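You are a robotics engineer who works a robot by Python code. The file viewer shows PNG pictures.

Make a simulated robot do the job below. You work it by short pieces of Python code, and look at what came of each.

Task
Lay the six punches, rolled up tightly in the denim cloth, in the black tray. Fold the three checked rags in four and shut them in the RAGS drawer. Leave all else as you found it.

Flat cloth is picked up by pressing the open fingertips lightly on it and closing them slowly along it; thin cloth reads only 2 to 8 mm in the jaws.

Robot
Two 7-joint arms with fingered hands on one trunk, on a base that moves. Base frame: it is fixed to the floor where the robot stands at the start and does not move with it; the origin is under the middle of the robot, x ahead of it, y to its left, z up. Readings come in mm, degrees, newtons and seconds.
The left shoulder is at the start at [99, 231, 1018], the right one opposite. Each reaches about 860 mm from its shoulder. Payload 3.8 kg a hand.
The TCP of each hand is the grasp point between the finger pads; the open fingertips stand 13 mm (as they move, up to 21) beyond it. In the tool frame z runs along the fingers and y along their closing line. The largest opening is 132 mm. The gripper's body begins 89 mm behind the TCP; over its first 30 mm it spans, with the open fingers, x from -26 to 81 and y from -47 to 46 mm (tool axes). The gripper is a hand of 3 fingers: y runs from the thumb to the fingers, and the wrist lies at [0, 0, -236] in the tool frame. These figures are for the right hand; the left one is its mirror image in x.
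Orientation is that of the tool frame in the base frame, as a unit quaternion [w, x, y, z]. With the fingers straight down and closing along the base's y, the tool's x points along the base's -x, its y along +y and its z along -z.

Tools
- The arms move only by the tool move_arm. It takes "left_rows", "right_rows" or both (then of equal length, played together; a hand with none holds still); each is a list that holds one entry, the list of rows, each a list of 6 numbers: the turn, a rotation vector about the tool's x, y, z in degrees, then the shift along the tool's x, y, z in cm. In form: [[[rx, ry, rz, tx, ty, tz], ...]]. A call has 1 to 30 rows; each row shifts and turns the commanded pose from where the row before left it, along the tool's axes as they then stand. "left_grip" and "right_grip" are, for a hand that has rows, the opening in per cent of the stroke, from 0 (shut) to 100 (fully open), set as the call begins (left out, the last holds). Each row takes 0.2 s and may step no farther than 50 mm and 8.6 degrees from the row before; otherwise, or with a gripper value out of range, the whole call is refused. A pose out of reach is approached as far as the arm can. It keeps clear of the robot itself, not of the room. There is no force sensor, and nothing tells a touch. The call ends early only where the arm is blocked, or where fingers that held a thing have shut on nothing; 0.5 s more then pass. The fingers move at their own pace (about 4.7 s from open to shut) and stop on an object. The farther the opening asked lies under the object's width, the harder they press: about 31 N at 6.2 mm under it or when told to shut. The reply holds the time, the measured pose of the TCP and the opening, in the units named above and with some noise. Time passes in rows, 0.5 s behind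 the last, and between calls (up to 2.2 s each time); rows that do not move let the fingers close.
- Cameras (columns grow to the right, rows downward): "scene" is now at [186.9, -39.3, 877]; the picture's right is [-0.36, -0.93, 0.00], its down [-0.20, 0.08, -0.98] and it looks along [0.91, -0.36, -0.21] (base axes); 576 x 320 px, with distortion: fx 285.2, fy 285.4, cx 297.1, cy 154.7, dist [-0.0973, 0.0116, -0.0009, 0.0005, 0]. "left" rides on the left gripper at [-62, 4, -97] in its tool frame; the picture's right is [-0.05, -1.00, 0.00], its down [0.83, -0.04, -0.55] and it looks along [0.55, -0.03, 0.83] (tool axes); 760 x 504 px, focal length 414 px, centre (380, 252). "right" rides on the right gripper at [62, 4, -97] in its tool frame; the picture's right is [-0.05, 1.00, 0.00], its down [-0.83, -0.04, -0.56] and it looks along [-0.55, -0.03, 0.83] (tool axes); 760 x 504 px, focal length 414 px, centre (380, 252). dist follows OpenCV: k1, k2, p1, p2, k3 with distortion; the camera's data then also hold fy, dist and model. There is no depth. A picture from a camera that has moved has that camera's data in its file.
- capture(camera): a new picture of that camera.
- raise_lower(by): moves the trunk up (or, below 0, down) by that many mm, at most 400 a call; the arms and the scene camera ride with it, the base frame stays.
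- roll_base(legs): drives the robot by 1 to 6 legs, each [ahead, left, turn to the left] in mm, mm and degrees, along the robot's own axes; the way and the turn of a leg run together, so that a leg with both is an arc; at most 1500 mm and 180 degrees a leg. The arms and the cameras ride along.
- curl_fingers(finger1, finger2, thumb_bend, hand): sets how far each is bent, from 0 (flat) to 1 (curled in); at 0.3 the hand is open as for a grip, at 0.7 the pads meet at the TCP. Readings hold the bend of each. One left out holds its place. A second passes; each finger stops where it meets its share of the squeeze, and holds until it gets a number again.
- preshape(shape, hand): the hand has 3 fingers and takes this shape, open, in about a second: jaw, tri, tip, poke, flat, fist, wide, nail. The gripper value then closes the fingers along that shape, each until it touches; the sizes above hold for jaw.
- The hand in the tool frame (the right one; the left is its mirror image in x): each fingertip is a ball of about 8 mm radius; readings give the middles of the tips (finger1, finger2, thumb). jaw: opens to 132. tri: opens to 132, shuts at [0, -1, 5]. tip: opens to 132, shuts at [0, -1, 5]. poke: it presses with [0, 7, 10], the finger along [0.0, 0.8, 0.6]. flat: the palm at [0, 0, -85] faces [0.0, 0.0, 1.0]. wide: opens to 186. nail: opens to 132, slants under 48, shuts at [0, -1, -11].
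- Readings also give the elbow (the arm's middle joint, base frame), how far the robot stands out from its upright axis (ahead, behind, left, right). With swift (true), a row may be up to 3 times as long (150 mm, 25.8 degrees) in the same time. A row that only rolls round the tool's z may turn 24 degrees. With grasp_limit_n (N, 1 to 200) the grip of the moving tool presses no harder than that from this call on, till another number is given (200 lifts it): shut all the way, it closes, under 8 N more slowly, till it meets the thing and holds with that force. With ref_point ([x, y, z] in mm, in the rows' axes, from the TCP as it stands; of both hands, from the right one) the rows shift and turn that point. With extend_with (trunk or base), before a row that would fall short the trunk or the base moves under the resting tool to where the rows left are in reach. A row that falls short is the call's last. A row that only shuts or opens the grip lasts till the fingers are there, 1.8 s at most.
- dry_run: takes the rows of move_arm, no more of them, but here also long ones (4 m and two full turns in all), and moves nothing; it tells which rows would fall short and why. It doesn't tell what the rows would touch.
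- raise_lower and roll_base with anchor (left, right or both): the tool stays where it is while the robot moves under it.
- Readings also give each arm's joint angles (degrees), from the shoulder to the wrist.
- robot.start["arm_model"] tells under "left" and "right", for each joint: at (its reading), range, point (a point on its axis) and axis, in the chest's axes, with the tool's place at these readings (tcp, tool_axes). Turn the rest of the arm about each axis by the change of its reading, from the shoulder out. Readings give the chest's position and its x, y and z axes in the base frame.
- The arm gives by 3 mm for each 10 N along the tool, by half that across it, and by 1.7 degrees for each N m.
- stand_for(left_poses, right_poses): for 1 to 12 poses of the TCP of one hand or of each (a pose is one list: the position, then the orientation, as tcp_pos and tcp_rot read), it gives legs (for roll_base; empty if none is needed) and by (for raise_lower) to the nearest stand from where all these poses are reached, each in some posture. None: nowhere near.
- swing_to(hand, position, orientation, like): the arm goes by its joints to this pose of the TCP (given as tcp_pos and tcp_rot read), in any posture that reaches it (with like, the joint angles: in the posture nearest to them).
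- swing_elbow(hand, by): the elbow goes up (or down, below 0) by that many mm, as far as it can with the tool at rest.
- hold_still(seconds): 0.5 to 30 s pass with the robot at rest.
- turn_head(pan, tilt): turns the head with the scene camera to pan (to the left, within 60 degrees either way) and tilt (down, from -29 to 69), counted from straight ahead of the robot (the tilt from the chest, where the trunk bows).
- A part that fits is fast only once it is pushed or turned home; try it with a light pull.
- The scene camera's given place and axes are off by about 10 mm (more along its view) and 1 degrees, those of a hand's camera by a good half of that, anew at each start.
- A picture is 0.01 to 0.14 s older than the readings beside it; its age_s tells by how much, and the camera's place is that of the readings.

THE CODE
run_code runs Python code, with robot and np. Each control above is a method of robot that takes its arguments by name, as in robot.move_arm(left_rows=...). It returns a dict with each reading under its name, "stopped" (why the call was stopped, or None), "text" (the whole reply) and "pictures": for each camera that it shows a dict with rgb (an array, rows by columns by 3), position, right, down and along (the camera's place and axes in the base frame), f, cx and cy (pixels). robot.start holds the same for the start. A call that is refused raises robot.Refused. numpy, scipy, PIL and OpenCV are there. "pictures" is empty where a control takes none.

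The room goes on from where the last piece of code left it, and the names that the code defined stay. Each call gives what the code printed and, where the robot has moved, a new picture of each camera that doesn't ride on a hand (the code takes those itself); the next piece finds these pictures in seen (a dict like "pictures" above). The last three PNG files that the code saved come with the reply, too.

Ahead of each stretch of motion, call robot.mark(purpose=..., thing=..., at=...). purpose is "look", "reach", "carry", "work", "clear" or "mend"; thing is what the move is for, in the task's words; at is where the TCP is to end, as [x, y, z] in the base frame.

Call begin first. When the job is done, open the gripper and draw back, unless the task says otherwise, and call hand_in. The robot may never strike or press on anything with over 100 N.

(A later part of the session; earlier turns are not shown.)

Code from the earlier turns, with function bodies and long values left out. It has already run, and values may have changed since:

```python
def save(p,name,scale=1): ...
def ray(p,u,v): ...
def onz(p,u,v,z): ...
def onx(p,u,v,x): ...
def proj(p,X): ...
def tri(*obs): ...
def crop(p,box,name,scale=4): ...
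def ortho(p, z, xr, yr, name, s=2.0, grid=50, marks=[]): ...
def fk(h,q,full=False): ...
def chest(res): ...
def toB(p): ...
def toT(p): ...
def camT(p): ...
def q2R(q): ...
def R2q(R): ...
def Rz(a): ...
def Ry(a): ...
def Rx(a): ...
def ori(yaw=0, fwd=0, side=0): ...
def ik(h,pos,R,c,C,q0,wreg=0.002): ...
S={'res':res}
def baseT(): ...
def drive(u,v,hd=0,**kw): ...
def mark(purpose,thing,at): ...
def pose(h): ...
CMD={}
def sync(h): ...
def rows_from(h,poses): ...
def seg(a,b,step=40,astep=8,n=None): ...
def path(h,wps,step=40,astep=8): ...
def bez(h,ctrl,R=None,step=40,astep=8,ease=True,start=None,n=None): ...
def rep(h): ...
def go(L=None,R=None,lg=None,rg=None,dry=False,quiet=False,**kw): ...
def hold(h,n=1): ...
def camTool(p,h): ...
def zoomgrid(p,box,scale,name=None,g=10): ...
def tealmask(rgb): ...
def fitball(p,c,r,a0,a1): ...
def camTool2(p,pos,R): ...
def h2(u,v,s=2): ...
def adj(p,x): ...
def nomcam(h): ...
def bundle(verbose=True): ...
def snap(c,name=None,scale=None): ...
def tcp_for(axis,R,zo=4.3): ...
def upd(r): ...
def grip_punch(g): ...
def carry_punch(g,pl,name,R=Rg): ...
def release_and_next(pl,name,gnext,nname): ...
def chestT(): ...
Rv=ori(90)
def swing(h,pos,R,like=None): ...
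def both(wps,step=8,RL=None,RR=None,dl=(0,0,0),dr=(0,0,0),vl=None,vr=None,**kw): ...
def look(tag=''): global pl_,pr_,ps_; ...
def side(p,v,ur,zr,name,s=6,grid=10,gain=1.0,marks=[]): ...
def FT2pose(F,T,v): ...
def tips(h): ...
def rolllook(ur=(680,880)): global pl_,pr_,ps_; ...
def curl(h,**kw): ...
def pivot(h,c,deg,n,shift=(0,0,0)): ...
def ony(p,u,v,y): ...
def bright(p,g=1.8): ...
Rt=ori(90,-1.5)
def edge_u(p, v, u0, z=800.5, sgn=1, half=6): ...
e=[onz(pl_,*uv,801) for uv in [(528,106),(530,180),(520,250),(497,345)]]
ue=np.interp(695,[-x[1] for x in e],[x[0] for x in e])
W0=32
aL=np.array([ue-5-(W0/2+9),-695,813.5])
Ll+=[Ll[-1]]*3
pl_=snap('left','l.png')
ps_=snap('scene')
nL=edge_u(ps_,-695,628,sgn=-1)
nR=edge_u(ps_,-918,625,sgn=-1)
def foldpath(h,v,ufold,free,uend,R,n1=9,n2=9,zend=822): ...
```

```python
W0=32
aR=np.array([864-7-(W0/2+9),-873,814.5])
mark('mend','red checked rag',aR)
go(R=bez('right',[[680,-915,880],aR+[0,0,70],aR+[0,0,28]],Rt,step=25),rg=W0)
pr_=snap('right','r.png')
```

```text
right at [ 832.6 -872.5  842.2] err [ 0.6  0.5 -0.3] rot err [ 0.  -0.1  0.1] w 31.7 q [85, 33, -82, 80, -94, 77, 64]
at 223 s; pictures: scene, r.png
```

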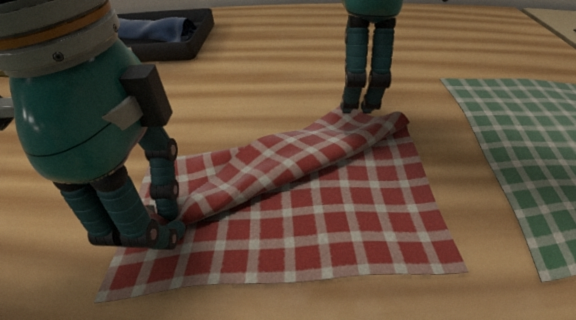

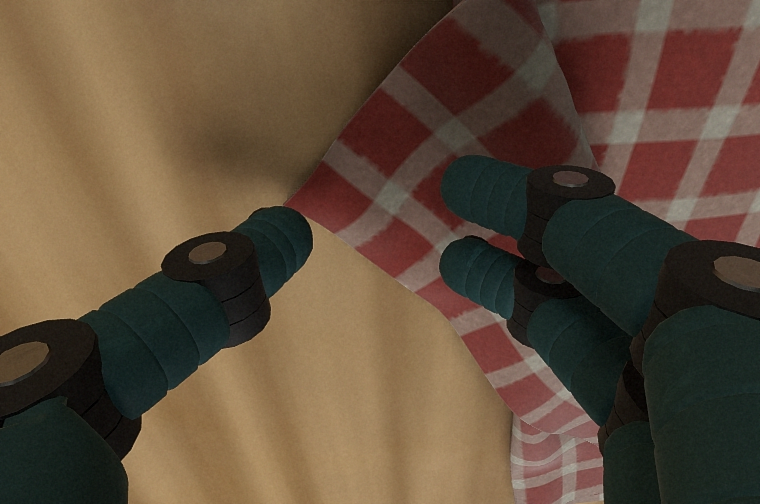

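```python
cn,err=tri((pr_,284,205),(ps_,*h2(689,203)));print(cn,err)
aR=np.array([cn[0]-9-(W0/2+9),cn[1],814.5])
go(R=path('right',[(aR+[0,0,8],None,8),(aR,None,4)]))
snap('right','a.png')
Rr=seg(CMD['right'],(aR+[-13,0,0],Rt),n=5);Rr+=[Rr[-1]]*4
go(R=Rr,rg=0,grasp_limit_n=30)
print(S['res']['right_fingertips'])
pr_=snap('right','r.png')
```

```text
[ 860.2 -871.   806.2] [1.9, 1.9]
right at [ 827.5 -871.4  816.3] err [ 1.3 -0.3  1.8] rot err [ 0.  -0.4 -0. ] w 32.0 q [83, 32, -84, 79, -96, 75, 64]
right at [ 814.  -871.2  815. ] err [ 0.8 -0.2  0.5] rot err [ 0.  -0.3  0.1] w 0.0 q [82, 33, -84, 83, -97, 75, 67]
[[11.4, -2.5, 3.2], [-11.6, -3.1, 4.0], [0.0, 0.6, 2.4]]
at 227 s; pictures: scene, a.png, r.png
```

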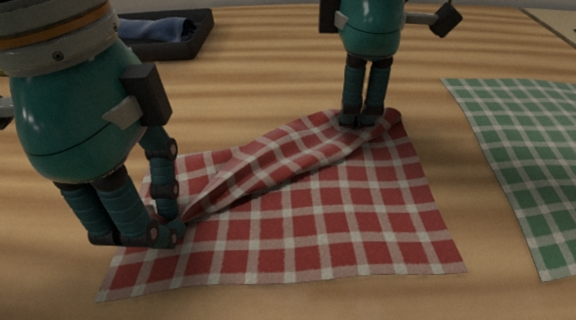

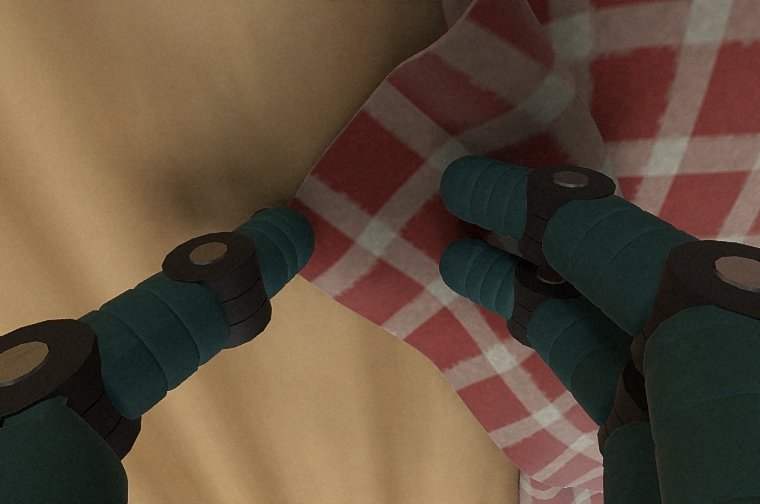

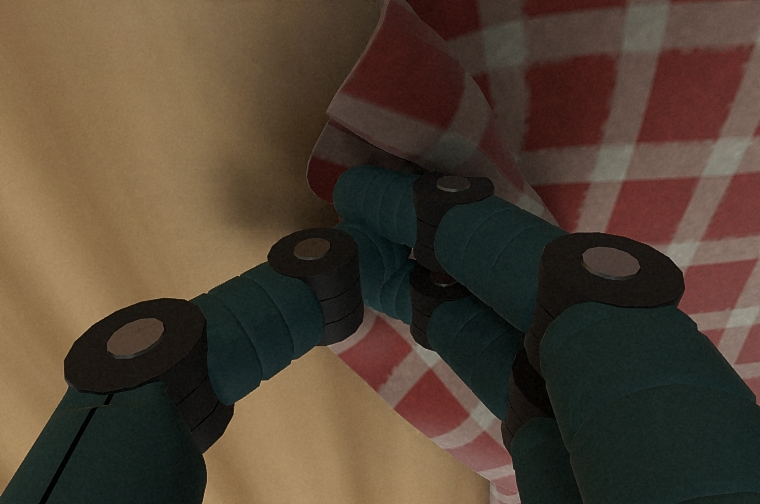

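```python
pR=CMD['right'][0]
go(R=path('right',[(pR+[0,0,12],None,6),(pR+[0,0,30],None,9)]))
print(S['res']['right_fingertips'])
pr_=snap('right','r.png');ps_=snap('scene','s.png')
```

```text
right at [ 813.3 -870.8  844.6] err [0.  0.2 0.1] rot err [ 0.  -0.1 -0. ] w 0.0 q [84, 34, -82, 85, -95, 78, 68]
[[12.0, -4.8, 1.8], [-12.6, -4.2, 2.9], [0.4, 2.1, 0.5]]
at 229 s; pictures: scene, r.png, s.png
```

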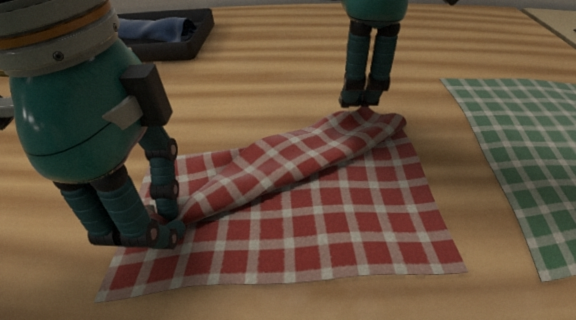

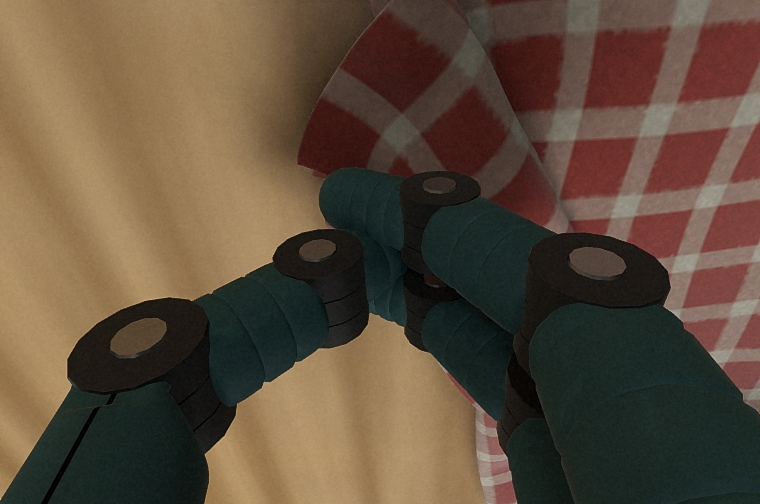

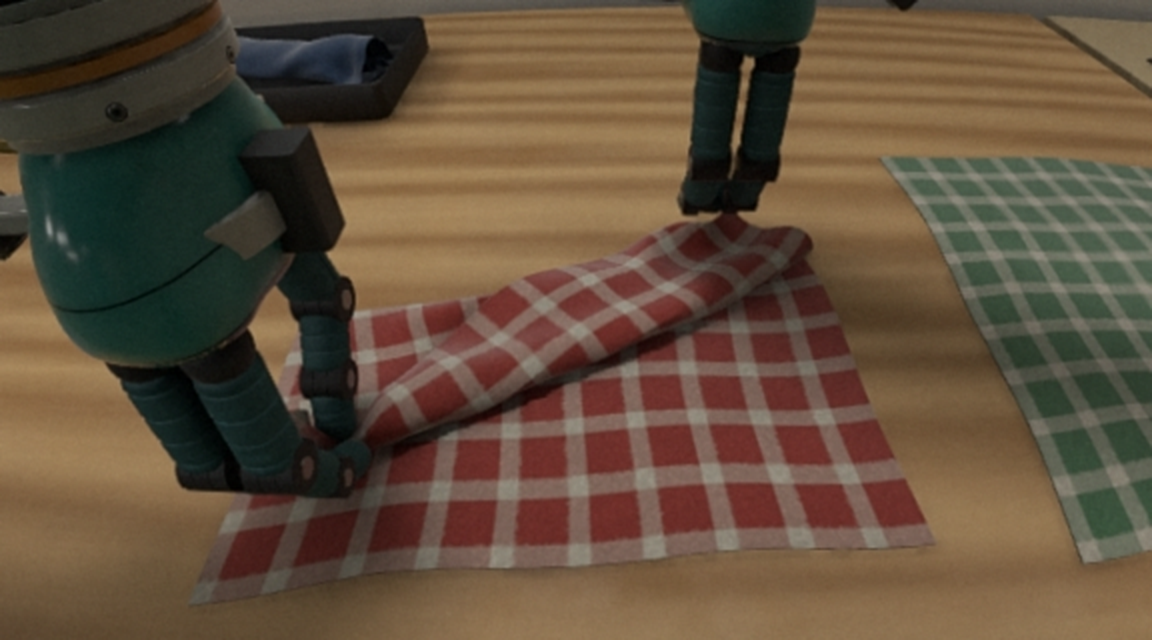

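```python
print([onz(pr_,*uv,808) for uv in [(385,0),(335,70),(298,163),(318,177),(445,370),(475,410),(483,490),(470,20),(570,220)]])
print(tri((pr_,298,163),(ps_,*h2(730,212))))
ortho(ps_,808,(700,900),(-1000,-750),'a.png',4,20)
ortho(bright(pr_),808,(700,900),(-1000,-750),'b.png',4,20)
```

```text
[array([ 806.6, -923. ,  808. ]), array([ 821.2, -907.2,  808. ]), array([ 835.8, -881. ,  808. ]), array([ 830.2, -876. ,  808. ]), array([ 786.7, -782.3,  808. ]), array([ 771.4, -753. ,  808. ]), array([ 761.5, -678.5,  808. ]), array([ 784.6, -917.3,  808. ]), array([ 746.3, -855.1,  808. ])]
(array([ 830.7, -889.5,  821.9]), [3.7, 3.7])
at 229 s; pictures: a.png, b.png
```

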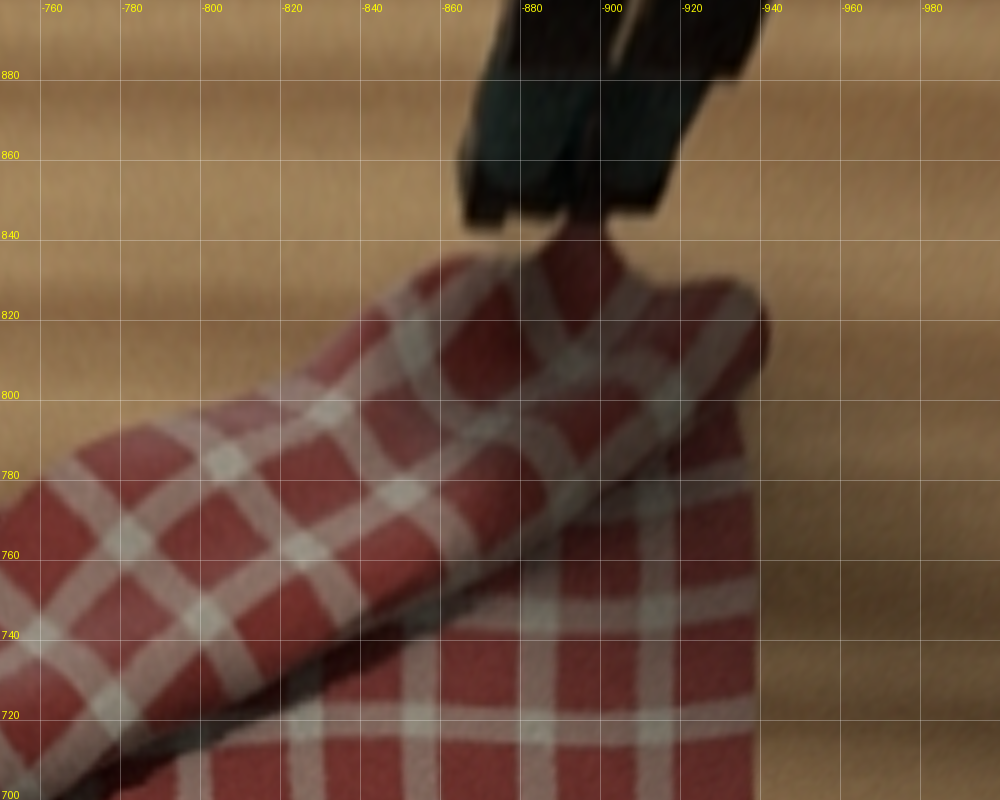

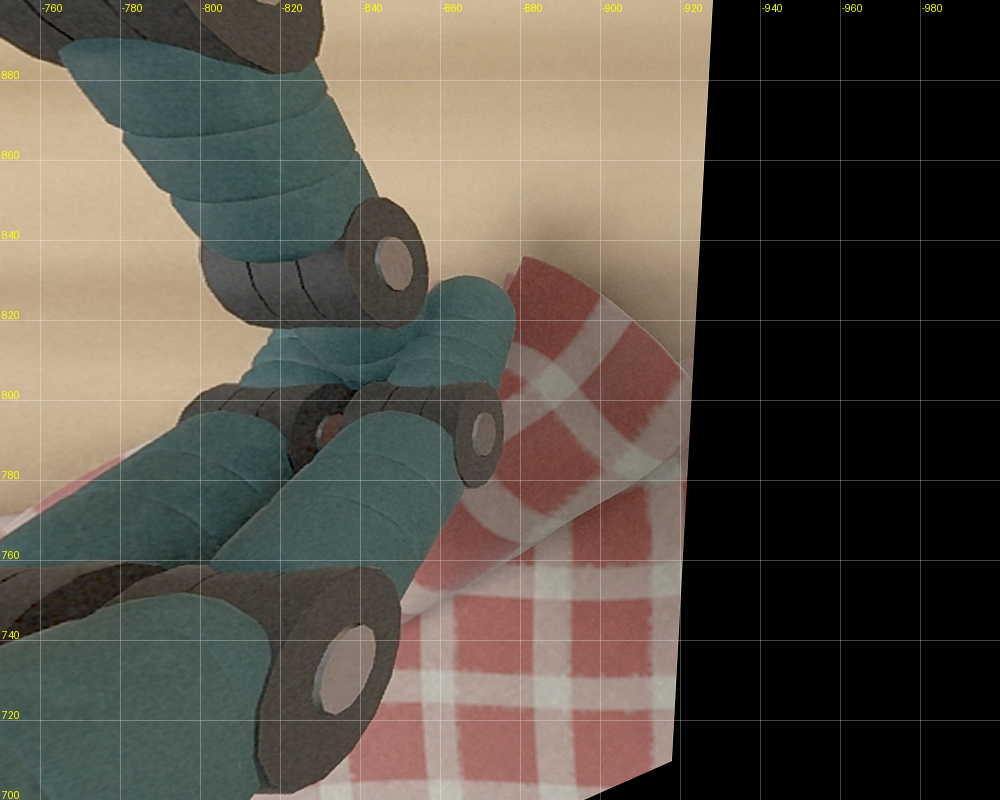

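```python
W0=30
aR=np.array([828,-886,816.])
Ry_=ori(80,0)
mark('mend','red checked rag',aR)
go(R=path('right',[(aR+[0,0,30],Ry_,4),(aR+[0,0,29],None,0.5),(aR+[0,0,10],None,7),(aR,None,5)]),rg=W0)
pr_=snap('right','a.png')
```

```text
right at [ 828.4 -886.3  816.8] err [ 0.4 -0.3  0.8] rot err [ 0.2 -0.   0.2] w 28.6 q [82, 34, -83, 82, -98, 74, 74]
at 232 s; pictures: scene, a.png
```

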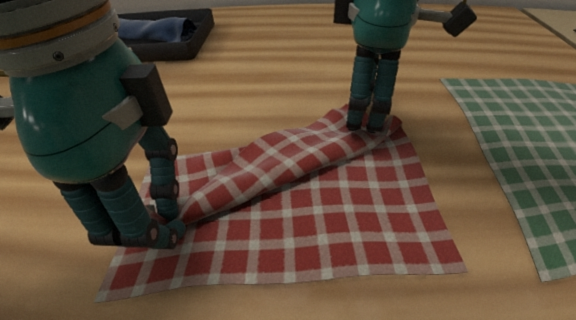

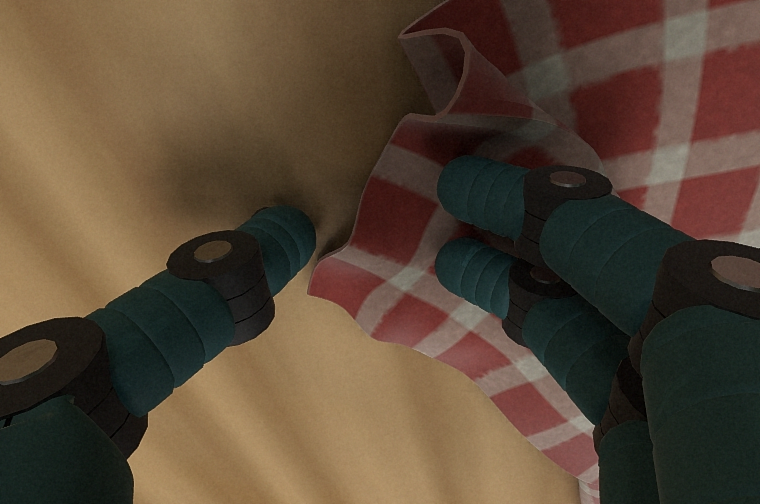

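```python
d=Ry_@np.array([0,1,0.])
Rr=seg(CMD['right'],(aR+12*d+[0,0,-1.5],Ry_),n=4);Rr+=[Rr[-1]]*3
go(R=Rr,rg=0,grasp_limit_n=20)
print(S['res']['right_fingertips'])
pr_=snap('right','a.png')
pR=CMD['right'][0]
go(R=path('right',[(pR+[0,0,12],None,6),(pR+[0,0,35],None,9)]))
print(S['res']['right_fingertips'])
pr_=snap('right','r.png');ps_=snap('scene','s.png')
```

```text
right at [ 817.1 -883.5  816.5] err [0.9 0.4 2. ] rot err [ 0.2 -0.2  0. ] w 0.0 q [82, 35, -83, 85, -98, 74, 77]
[[12.3, 0.7, 2.8], [-12.5, 6.5, 6.2], [0.0, -5.1, 3.4]]
right at [ 817.  -884.2  849.5] err [ 0.8 -0.3  0. ] rot err [ 0.2 -0.2  0. ] w 0.0 q [84, 37, -82, 88, -96, 77, 78]
[[11.9, 0.2, 3.2], [-12.5, 6.5, 6.2], [0.0, -5.1, 3.4]]
at 236 s; pictures: scene, a.png, r.png, s.png
```

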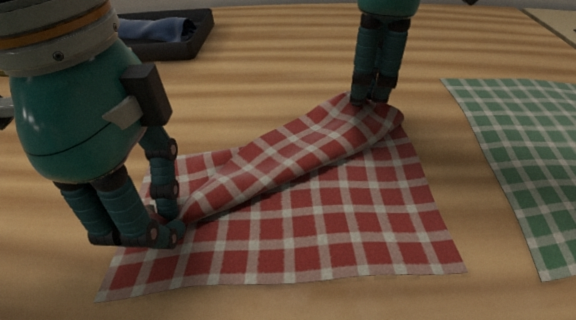

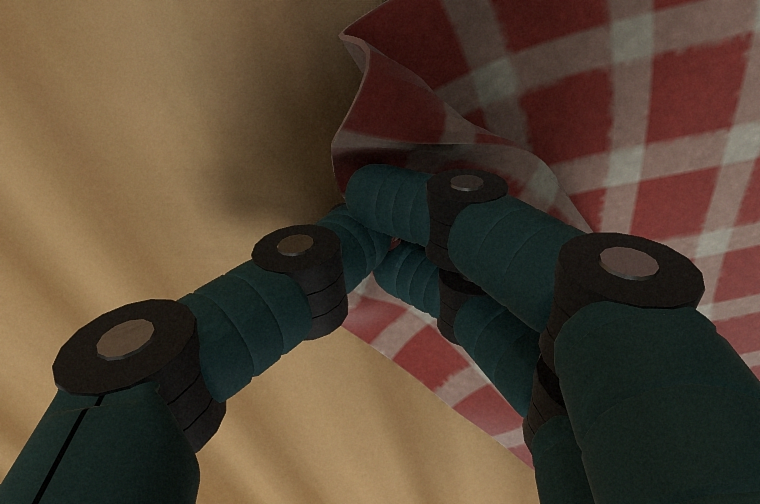

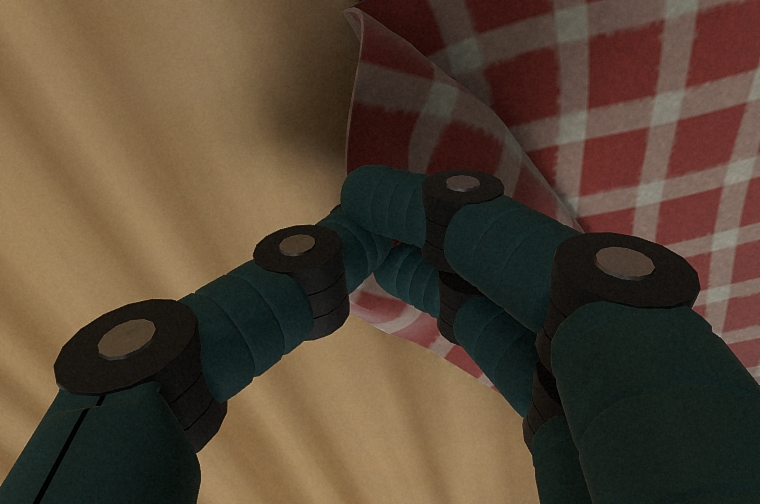

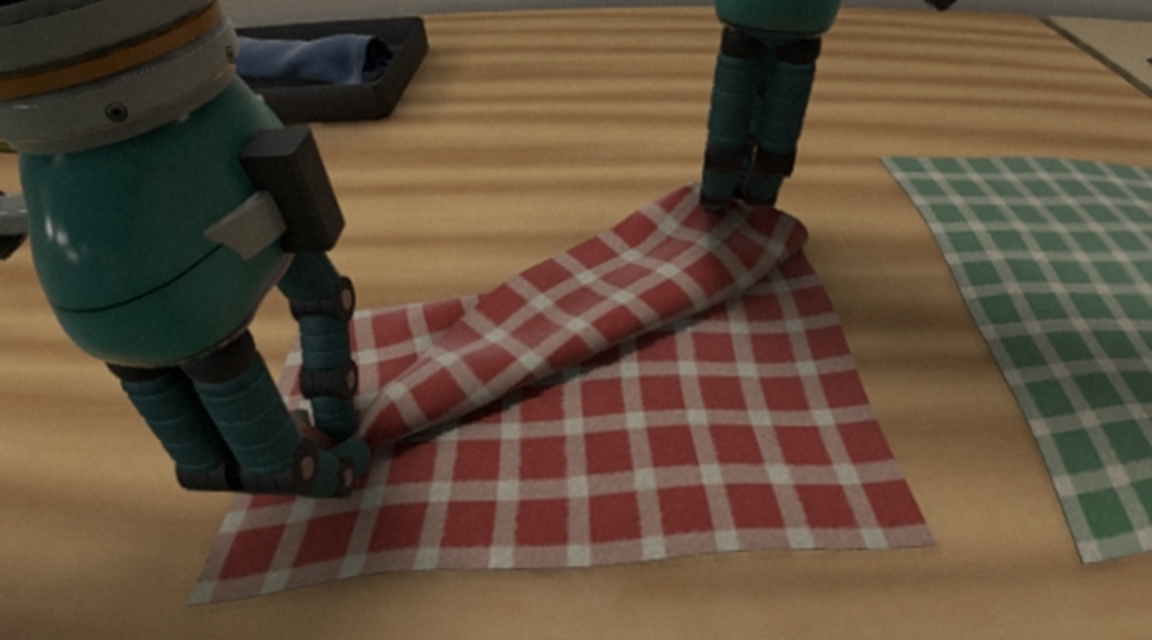

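```python
mark('work','red checked rag',[762,-685,900])
Rr=bez('right',[[810,-905,900],[778,-922,922]],ori(105,0),n=8)
Ll=bez('left',[[710,-690,870],[760,-685,900]],Rv,n=8)
go(L=Ll,R=Rr)
print(S['res']['right_fingertips'])
look()
```

```text
left at [ 760.4 -685.1  899.2] err [ 0.4 -0.1 -0.8] rot err [-0.1  0.1  0.1] w 0.0 q [82, 54, -76, 110, -95, 82, 74]
right at [ 778.3 -922.6  922. ] err [ 0.3 -0.6  0. ] rot err [-0.3  0.2  0.1] w 0.0 q [89, 49, -80, 104, -90, 82, 58]
[[11.9, 0.2, 3.2], [-11.8, 5.4, 7.1], [-0.3, -3.4, 4.4]]
at 238 s; pictures: scene, l.png, r.png, s.png
```

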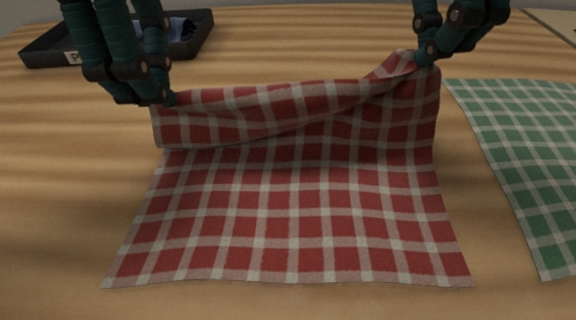

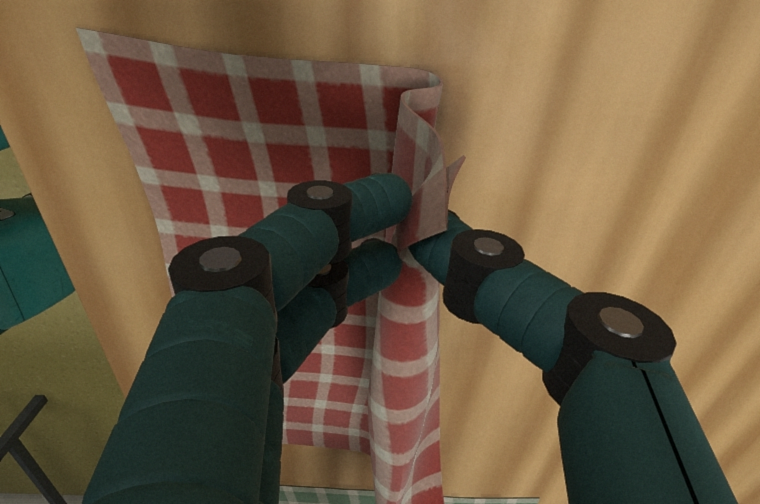

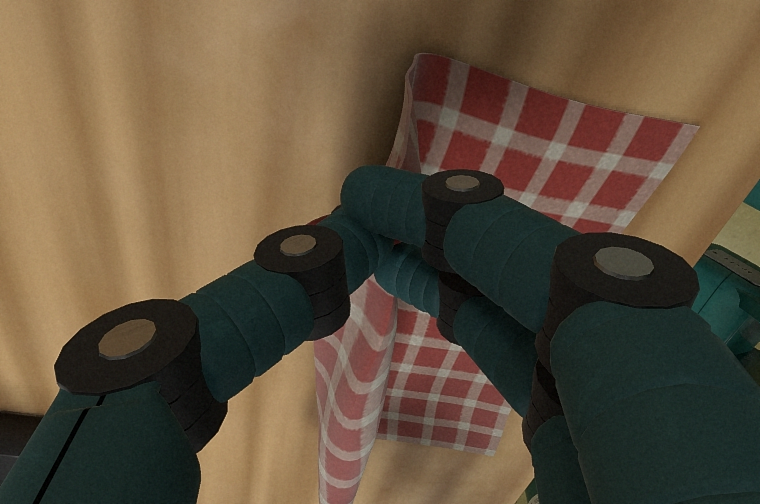

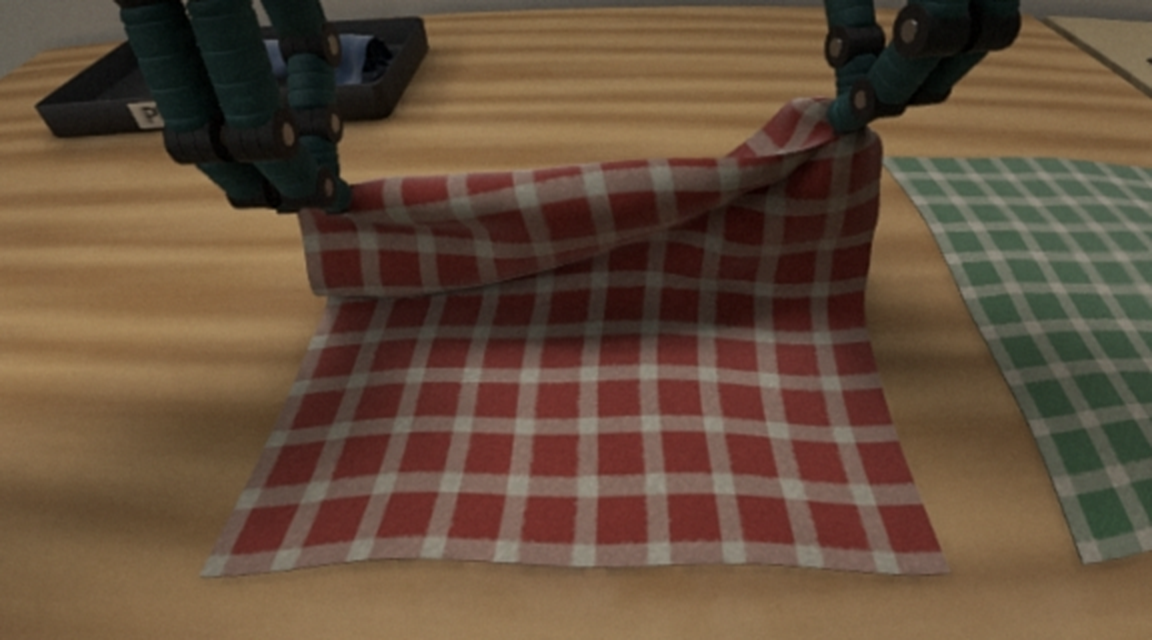

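```python
NLc=onz(ps_,*h2(202,577),800.5);NRc=onz(ps_,*h2(949,573),800.5);print(NLc,NRc,onz(pl_,76,28,800.5),onz(pr_,699,126,800.5))
eL=np.array([NLc[0]+44,NLc[1]-36,826]);eR=np.array([NRc[0]+22,NRc[1]+22,826])
mark('work','red checked rag',eL)
go(L=bez('left',[[715,eL[1],885],eL+[10,0,25],eL],Rv,n=9),R=bez('right',[[720,eR[1],900],eR+[10,0,25],eR],ori(115,0),n=9))
print(S['res']['right_fingertips'])
look()
```

```text
[ 619.5 -647.7  800.5] [ 619.2 -949.5  800.5] [ 619.6 -645.8  800.5] [ 618.7 -951.8  800.5]
left at [ 663.7 -683.   825.2] err [ 0.2  0.7 -0.8] rot err [0.  0.  0.1] w 0.0 q [73, 54, -84, 126, -110, 78, 90]
right at [ 642.2 -927.7  825.9] err [ 0.9 -0.2 -0.1] rot err [-0.2 -0.   0. ] w 0.0 q [78, 49, -89, 128, -110, 76, 72]
[[11.9, 0.2, 3.2], [-11.8, 5.4, 7.1], [-0.3, -3.4, 4.4]]
at 240 s; pictures: scene, l.png, r.png, s.png
```

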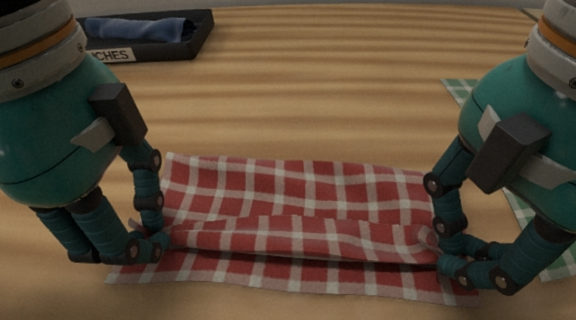

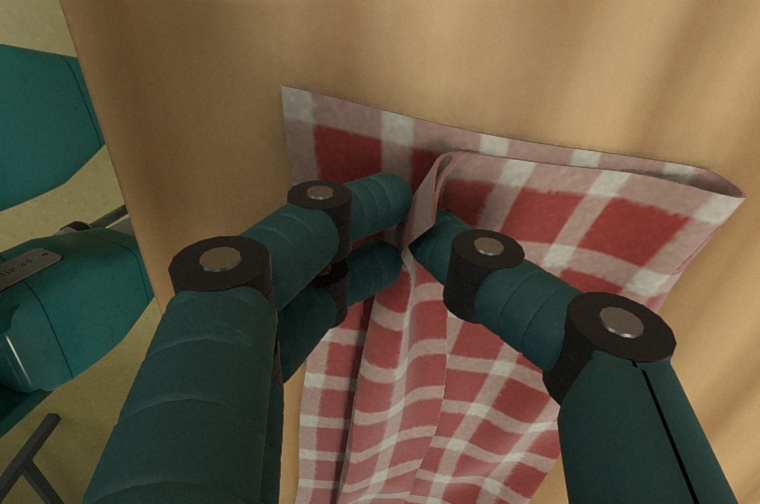

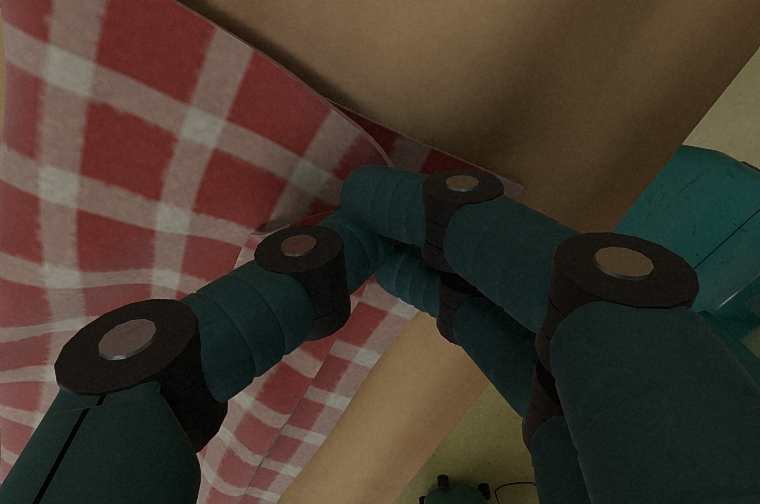

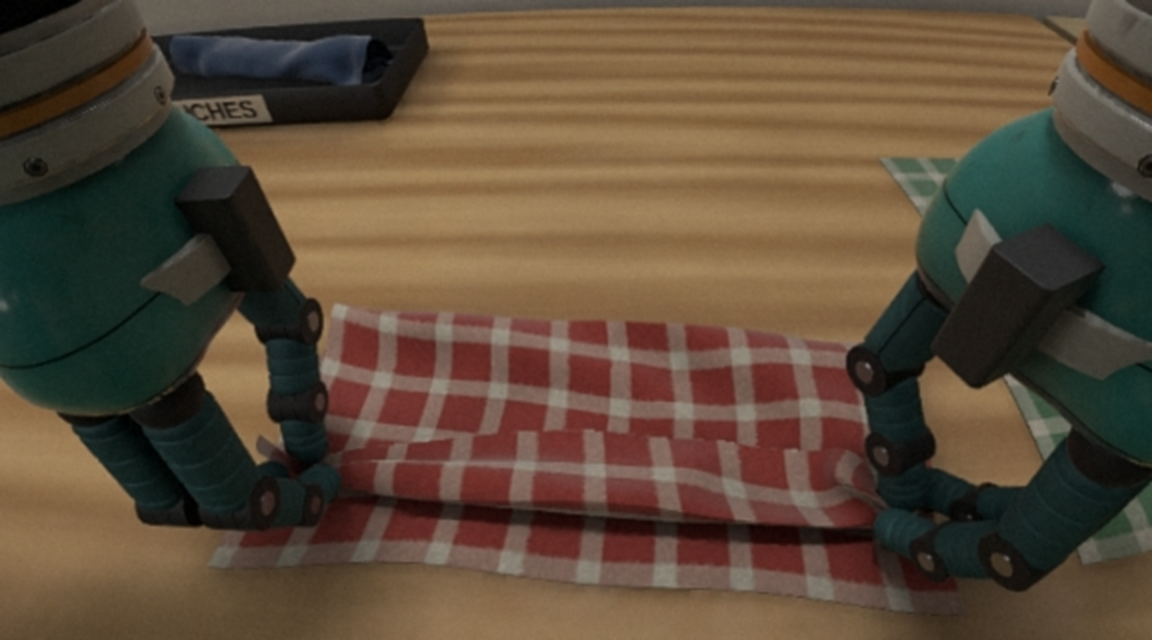

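```python
mark('clear','red checked rag',eL+[-15,0,50])
offs=[(-1,0,-1),(-3,0,-2),(-7,0,-2),(-13,0,1),(-20,0,8),(-24,0,20),(-22,0,36),(-15,0,52)]
pL,RL=CMD['left'];pR,RR=CMD['right']
go(L=[(pL+o,RL) for o in offs],R=[(pR+o,RR) for o in offs],lg=40,rg=40)
look()
```

```text
left at [ 648.2 -683.1  877.8] err [-0.3  0.6 -0.2] rot err [-0. -0. -0.] w 41.6 q [78, 57, -80, 132, -103, 81, 93]
right at [ 626.3 -927.9  877.5] err [ 0.1 -0.4 -0.5] rot err [-0.2 -0.  -0.1] w 41.9 q [82, 52, -84, 134, -103, 80, 75]
at 243 s; pictures: scene, l.png, r.png, s.png
```

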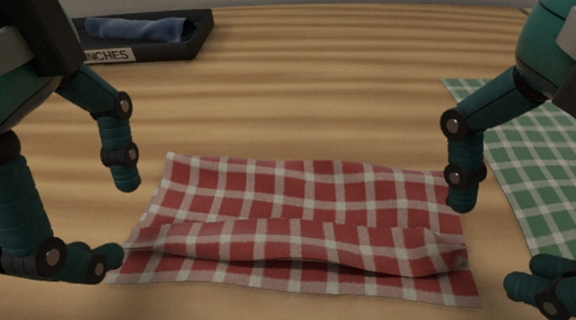

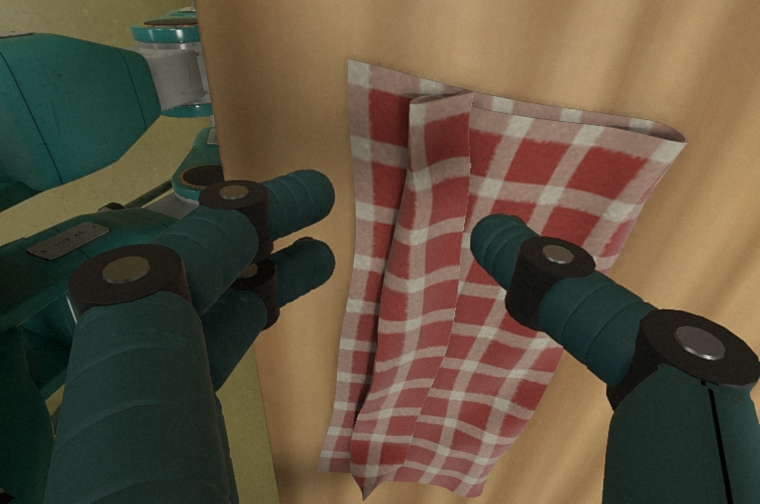

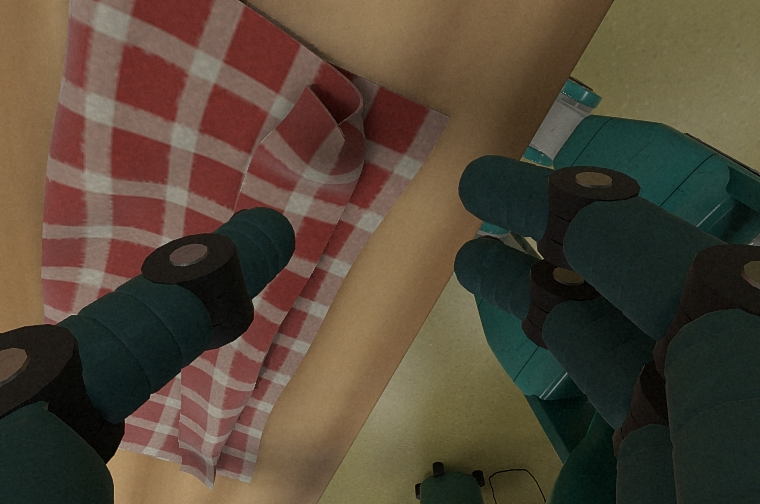

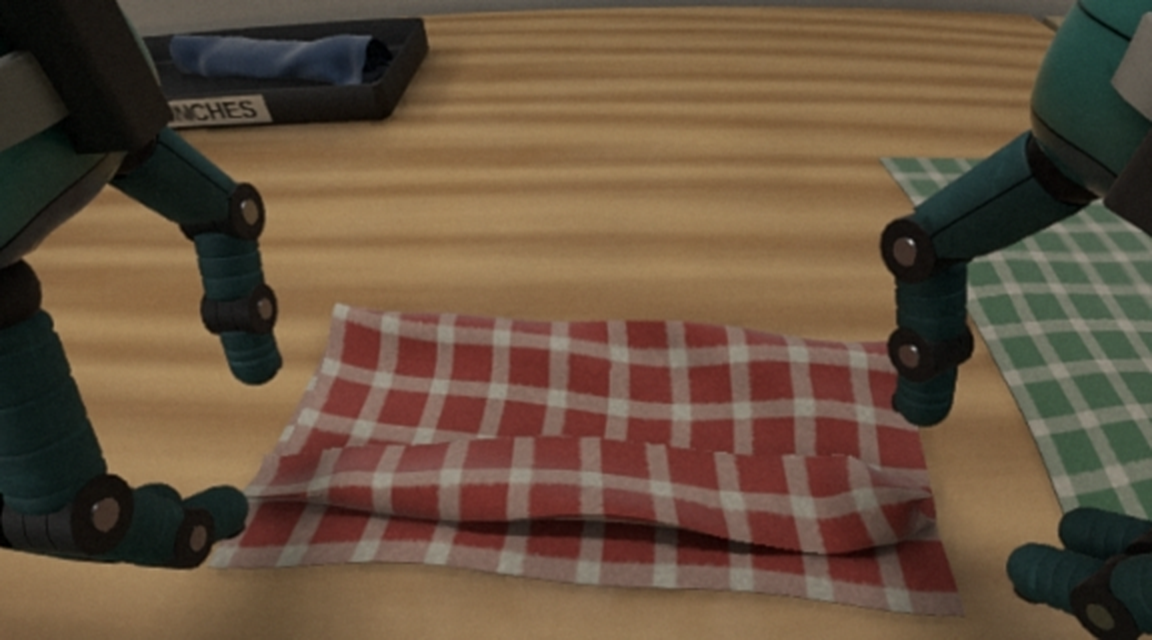

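```python
ortho(ps_,804,(580,800),(-1000,-600),'a.png',3,20)
print([onz(pl_,*uv,805) for uv in [(472,92),(470,170),(455,310),(410,440),(410,100),(400,230),(375,370)]])
print([onz(pr_,*uv,805) for uv in [(310,86),(255,150),(238,200),(181,400),(363,110),(340,220),(260,380)]])
```

```text
[array([ 676.2, -655.2,  805. ]), array([ 681.2, -688.2,  805. ]), array([ 687.2, -770.6,  805. ]), array([ 673.8, -895.9,  805. ]), array([ 651.7, -659.6,  805. ]), array([ 652.5, -720.9,  805. ]), array([ 645. , -822.7,  805. ])]
[array([ 657.1, -941.9,  805. ]), array([ 670.5, -910.6,  805. ]), array([ 672.4, -886.2,  805. ]), array([ 678. , -740.8,  805. ]), array([ 636.1, -941.1,  805. ]), array([ 629. , -893.3,  805. ]), array([ 637.9, -776.5,  805. ])]
at 243 s; pictures: a.png
```

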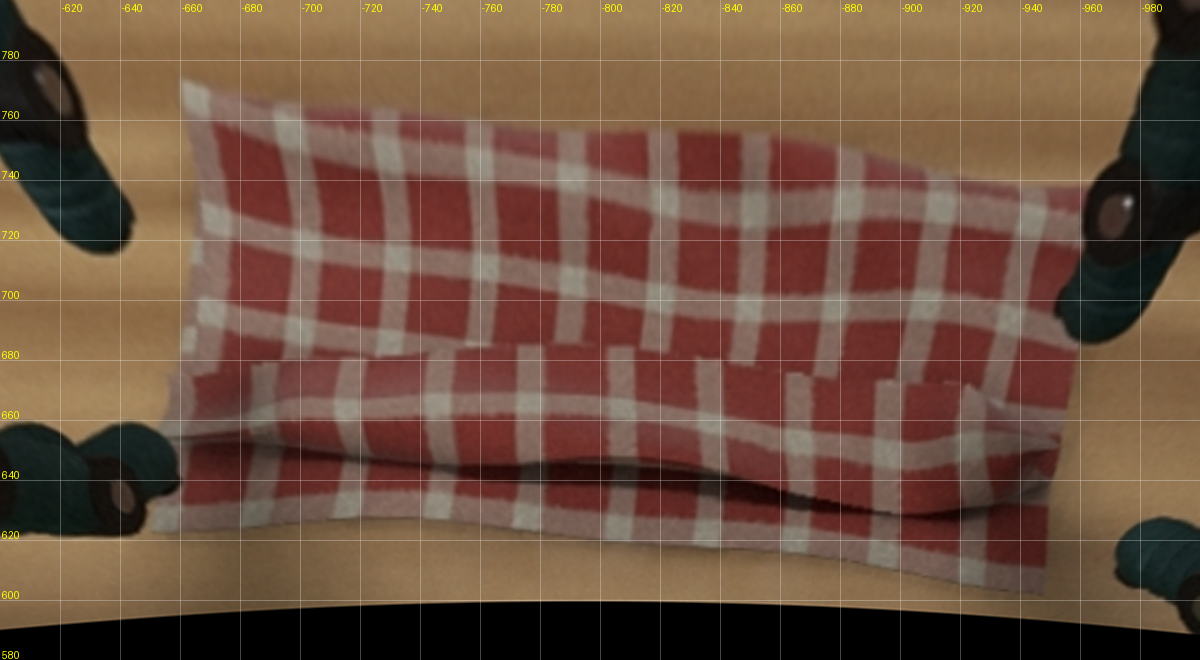

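```python
def spread(FL0,TL0,FL1,TL1,vL,FR0,TR0,FR1,TR1,vR,approach=True):
    a=FT2pose(FL0,TL0,vL);b=FT2pose(FR0,TR0,vR)
    if approach:
        Ll=bez('left',[a[0]+[0,0,45],a[0]+[0,0,14]],a[1],step=12);Rr=bez('right',[b[0]+[0,0,45],b[0]+[0,0,14]],b[1],step=12)
        n=max(len(Ll),len(Rr),int(max(abs(a[2]-S['res']['left_width']),abs(b[2]-S['res']['right_width']))/5.6))
        Ll=bez('left',[a[0]+[0,0,45],a[0]+[0,0,14]],a[1],n=n);Rr=bez('right',[b[0]+[0,0,45],b[0]+[0,0,14]],b[1],n=n)
        go(L=Ll+seg(Ll[-1],a[:2],n=3),R=Rr+seg(Rr[-1],b[:2],n=3),lg=a[2],rg=b[2])
        print(tips('left').round(1).tolist(),tips('right').round(1).tolist())
    a1=FT2pose(FL1,TL1,vL);b1=FT2pose(FR1,TR1,vR); n=max(1,int(round(max(abs(a1[2]-a[2]),abs(b1[2]-b[2]))/5.6)))
    f=lambda A,B,k:np.array(A,float)+(np.array(B,float)-A)*k/n
    go(L=[FT2pose(f(FL0,FL1,k),f(TL0,TL1,k),vL)[:2] for k in range(1,n+1)],R=[FT2pose(f(FR0,FR1,k),f(TR0,TR1,k),vR)[:2] for k in range(1,n+1)],lg=a1[2],rg=b1[2])
    print(tips('left').round(1).tolist(),tips('right').round(1).tolist())
mark('mend','red checked rag',[690,-720,817])
spread((633,808.5),(729,813),(633,808.5),(754,813),-720,(617,808.5),(714,813),(617,808.5),(740,813),-885)
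look(); ortho(ps_,804,(580,800),(-1000,-600),'a.png',3,20)
```

```text
left at [ 681.  -719.2  816.7] err [0.6 0.8 1. ] rot err [ 0.2 -0.  -0.3] w 77.0 q [74, 47, -84, 120, -112, 78, 92]
right at [ 666.1 -885.3  815.9] err [ 1.1 -0.3  0.2] rot err [ 0.  -0.   0.1] w 78.0 q [77, 41, -86, 120, -112, 78, 97]
[[634.9, -706.6, 809.8], [634.6, -730.4, 811.0], [729.4, -719.4, 814.4]] [[617.9, -897.4, 808.9], [618.6, -873.8, 809.3], [715.4, -885.4, 813.2]]
left at [ 691.6 -721.   818. ] err [-1.4 -1.   2.3] rot err [ 0.   0.7 -0. ] w 101.4 q [75, 46, -83, 118, -109, 78, 89]
right at [ 678.3 -885.5  815.8] err [ 0.3 -0.5  0.1] rot err [-0.1 -0.2  0.1] w 107.1 q [77, 41, -86, 117, -110, 78, 94]
[[639.1, -708.8, 809.9], [640.5, -732.5, 810.0], [728.9, -720.7, 812.5]] [[617.7, -897.7, 808.7], [618.0, -873.7, 809.5], [740.5, -885.4, 813.0]]
at 247 s; pictures: scene, r.png, s.png, a.png
```

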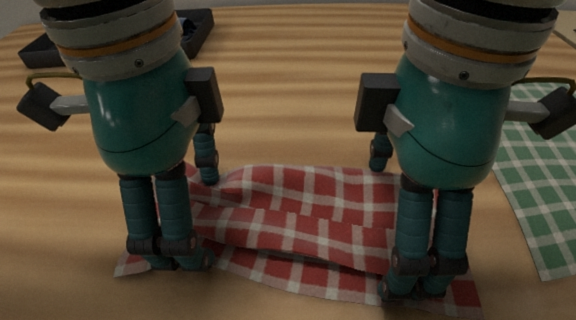

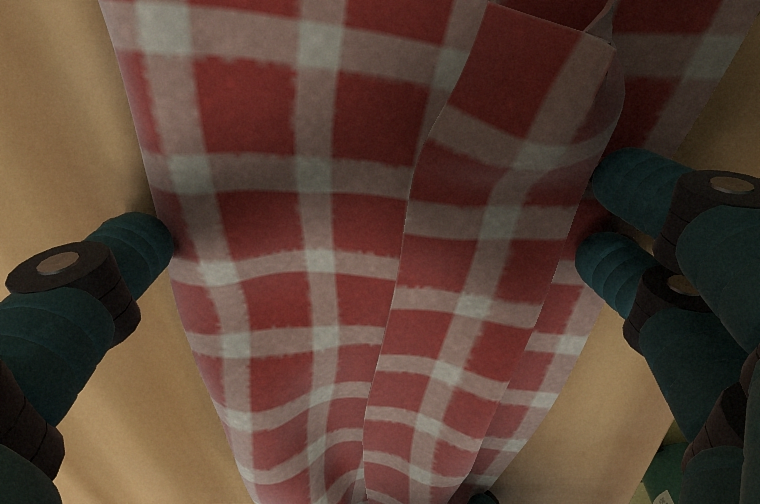

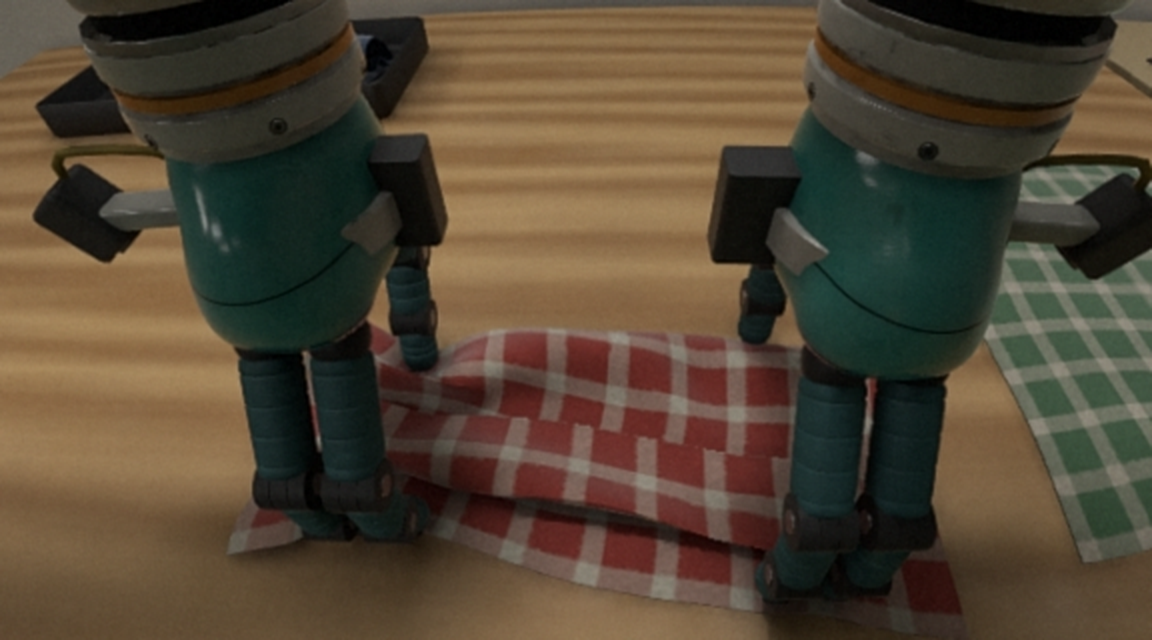

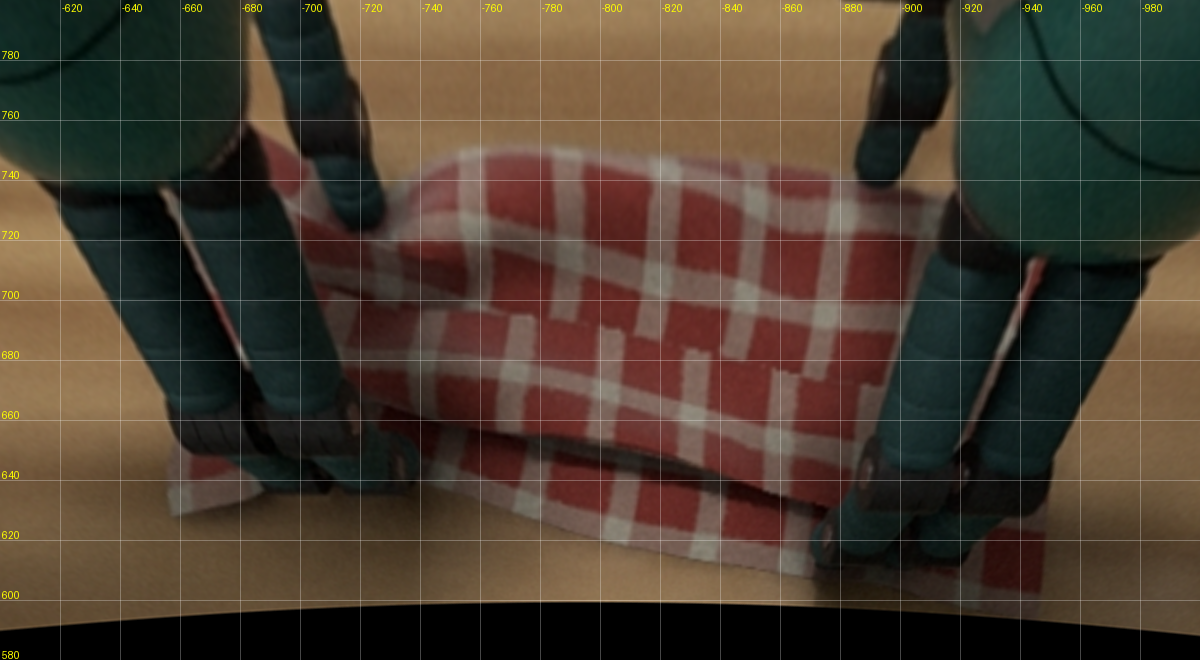

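```python
mark('clear','red checked rag',[700,-690,900])
pL,RL=CMD['left'];pR,RR=CMD['right']
go(L=path('left',[(pL+[0,0,15],None,8),(pL+[5,25,80],Rv,25)]),R=path('right',[(pR+[0,0,15],None,8),(pR+[10,-40,80],Rv,25)]))
print(S['res']['left_fingertips'],S['res']['left_bend'])
look(); ortho(ps_,804,(580,800),(-1000,-600),'a.png',3,20)
```

```text
left at [ 697.2 -695.2  895.4] err [-0.8 -0.2 -0.3] rot err [-0.1  0.1 -0.2] w 103.0 q [81, 55, -78, 123, -98, 82, 85]
right at [ 688.3 -925.6  895.5] err [ 0.4 -0.6 -0.2] rot err [ 0.3 -0.2 -0. ] w 106.3 q [83, 52, -80, 123, -98, 81, 88]
[[-12.5, 60.0, 4.9], [11.9, 59.0, 4.8], [0.6, -60.6, 4.1]] [0.39, 0.39, 0.39]
at 249 s; pictures: scene, r.png, s.png, a.png
```

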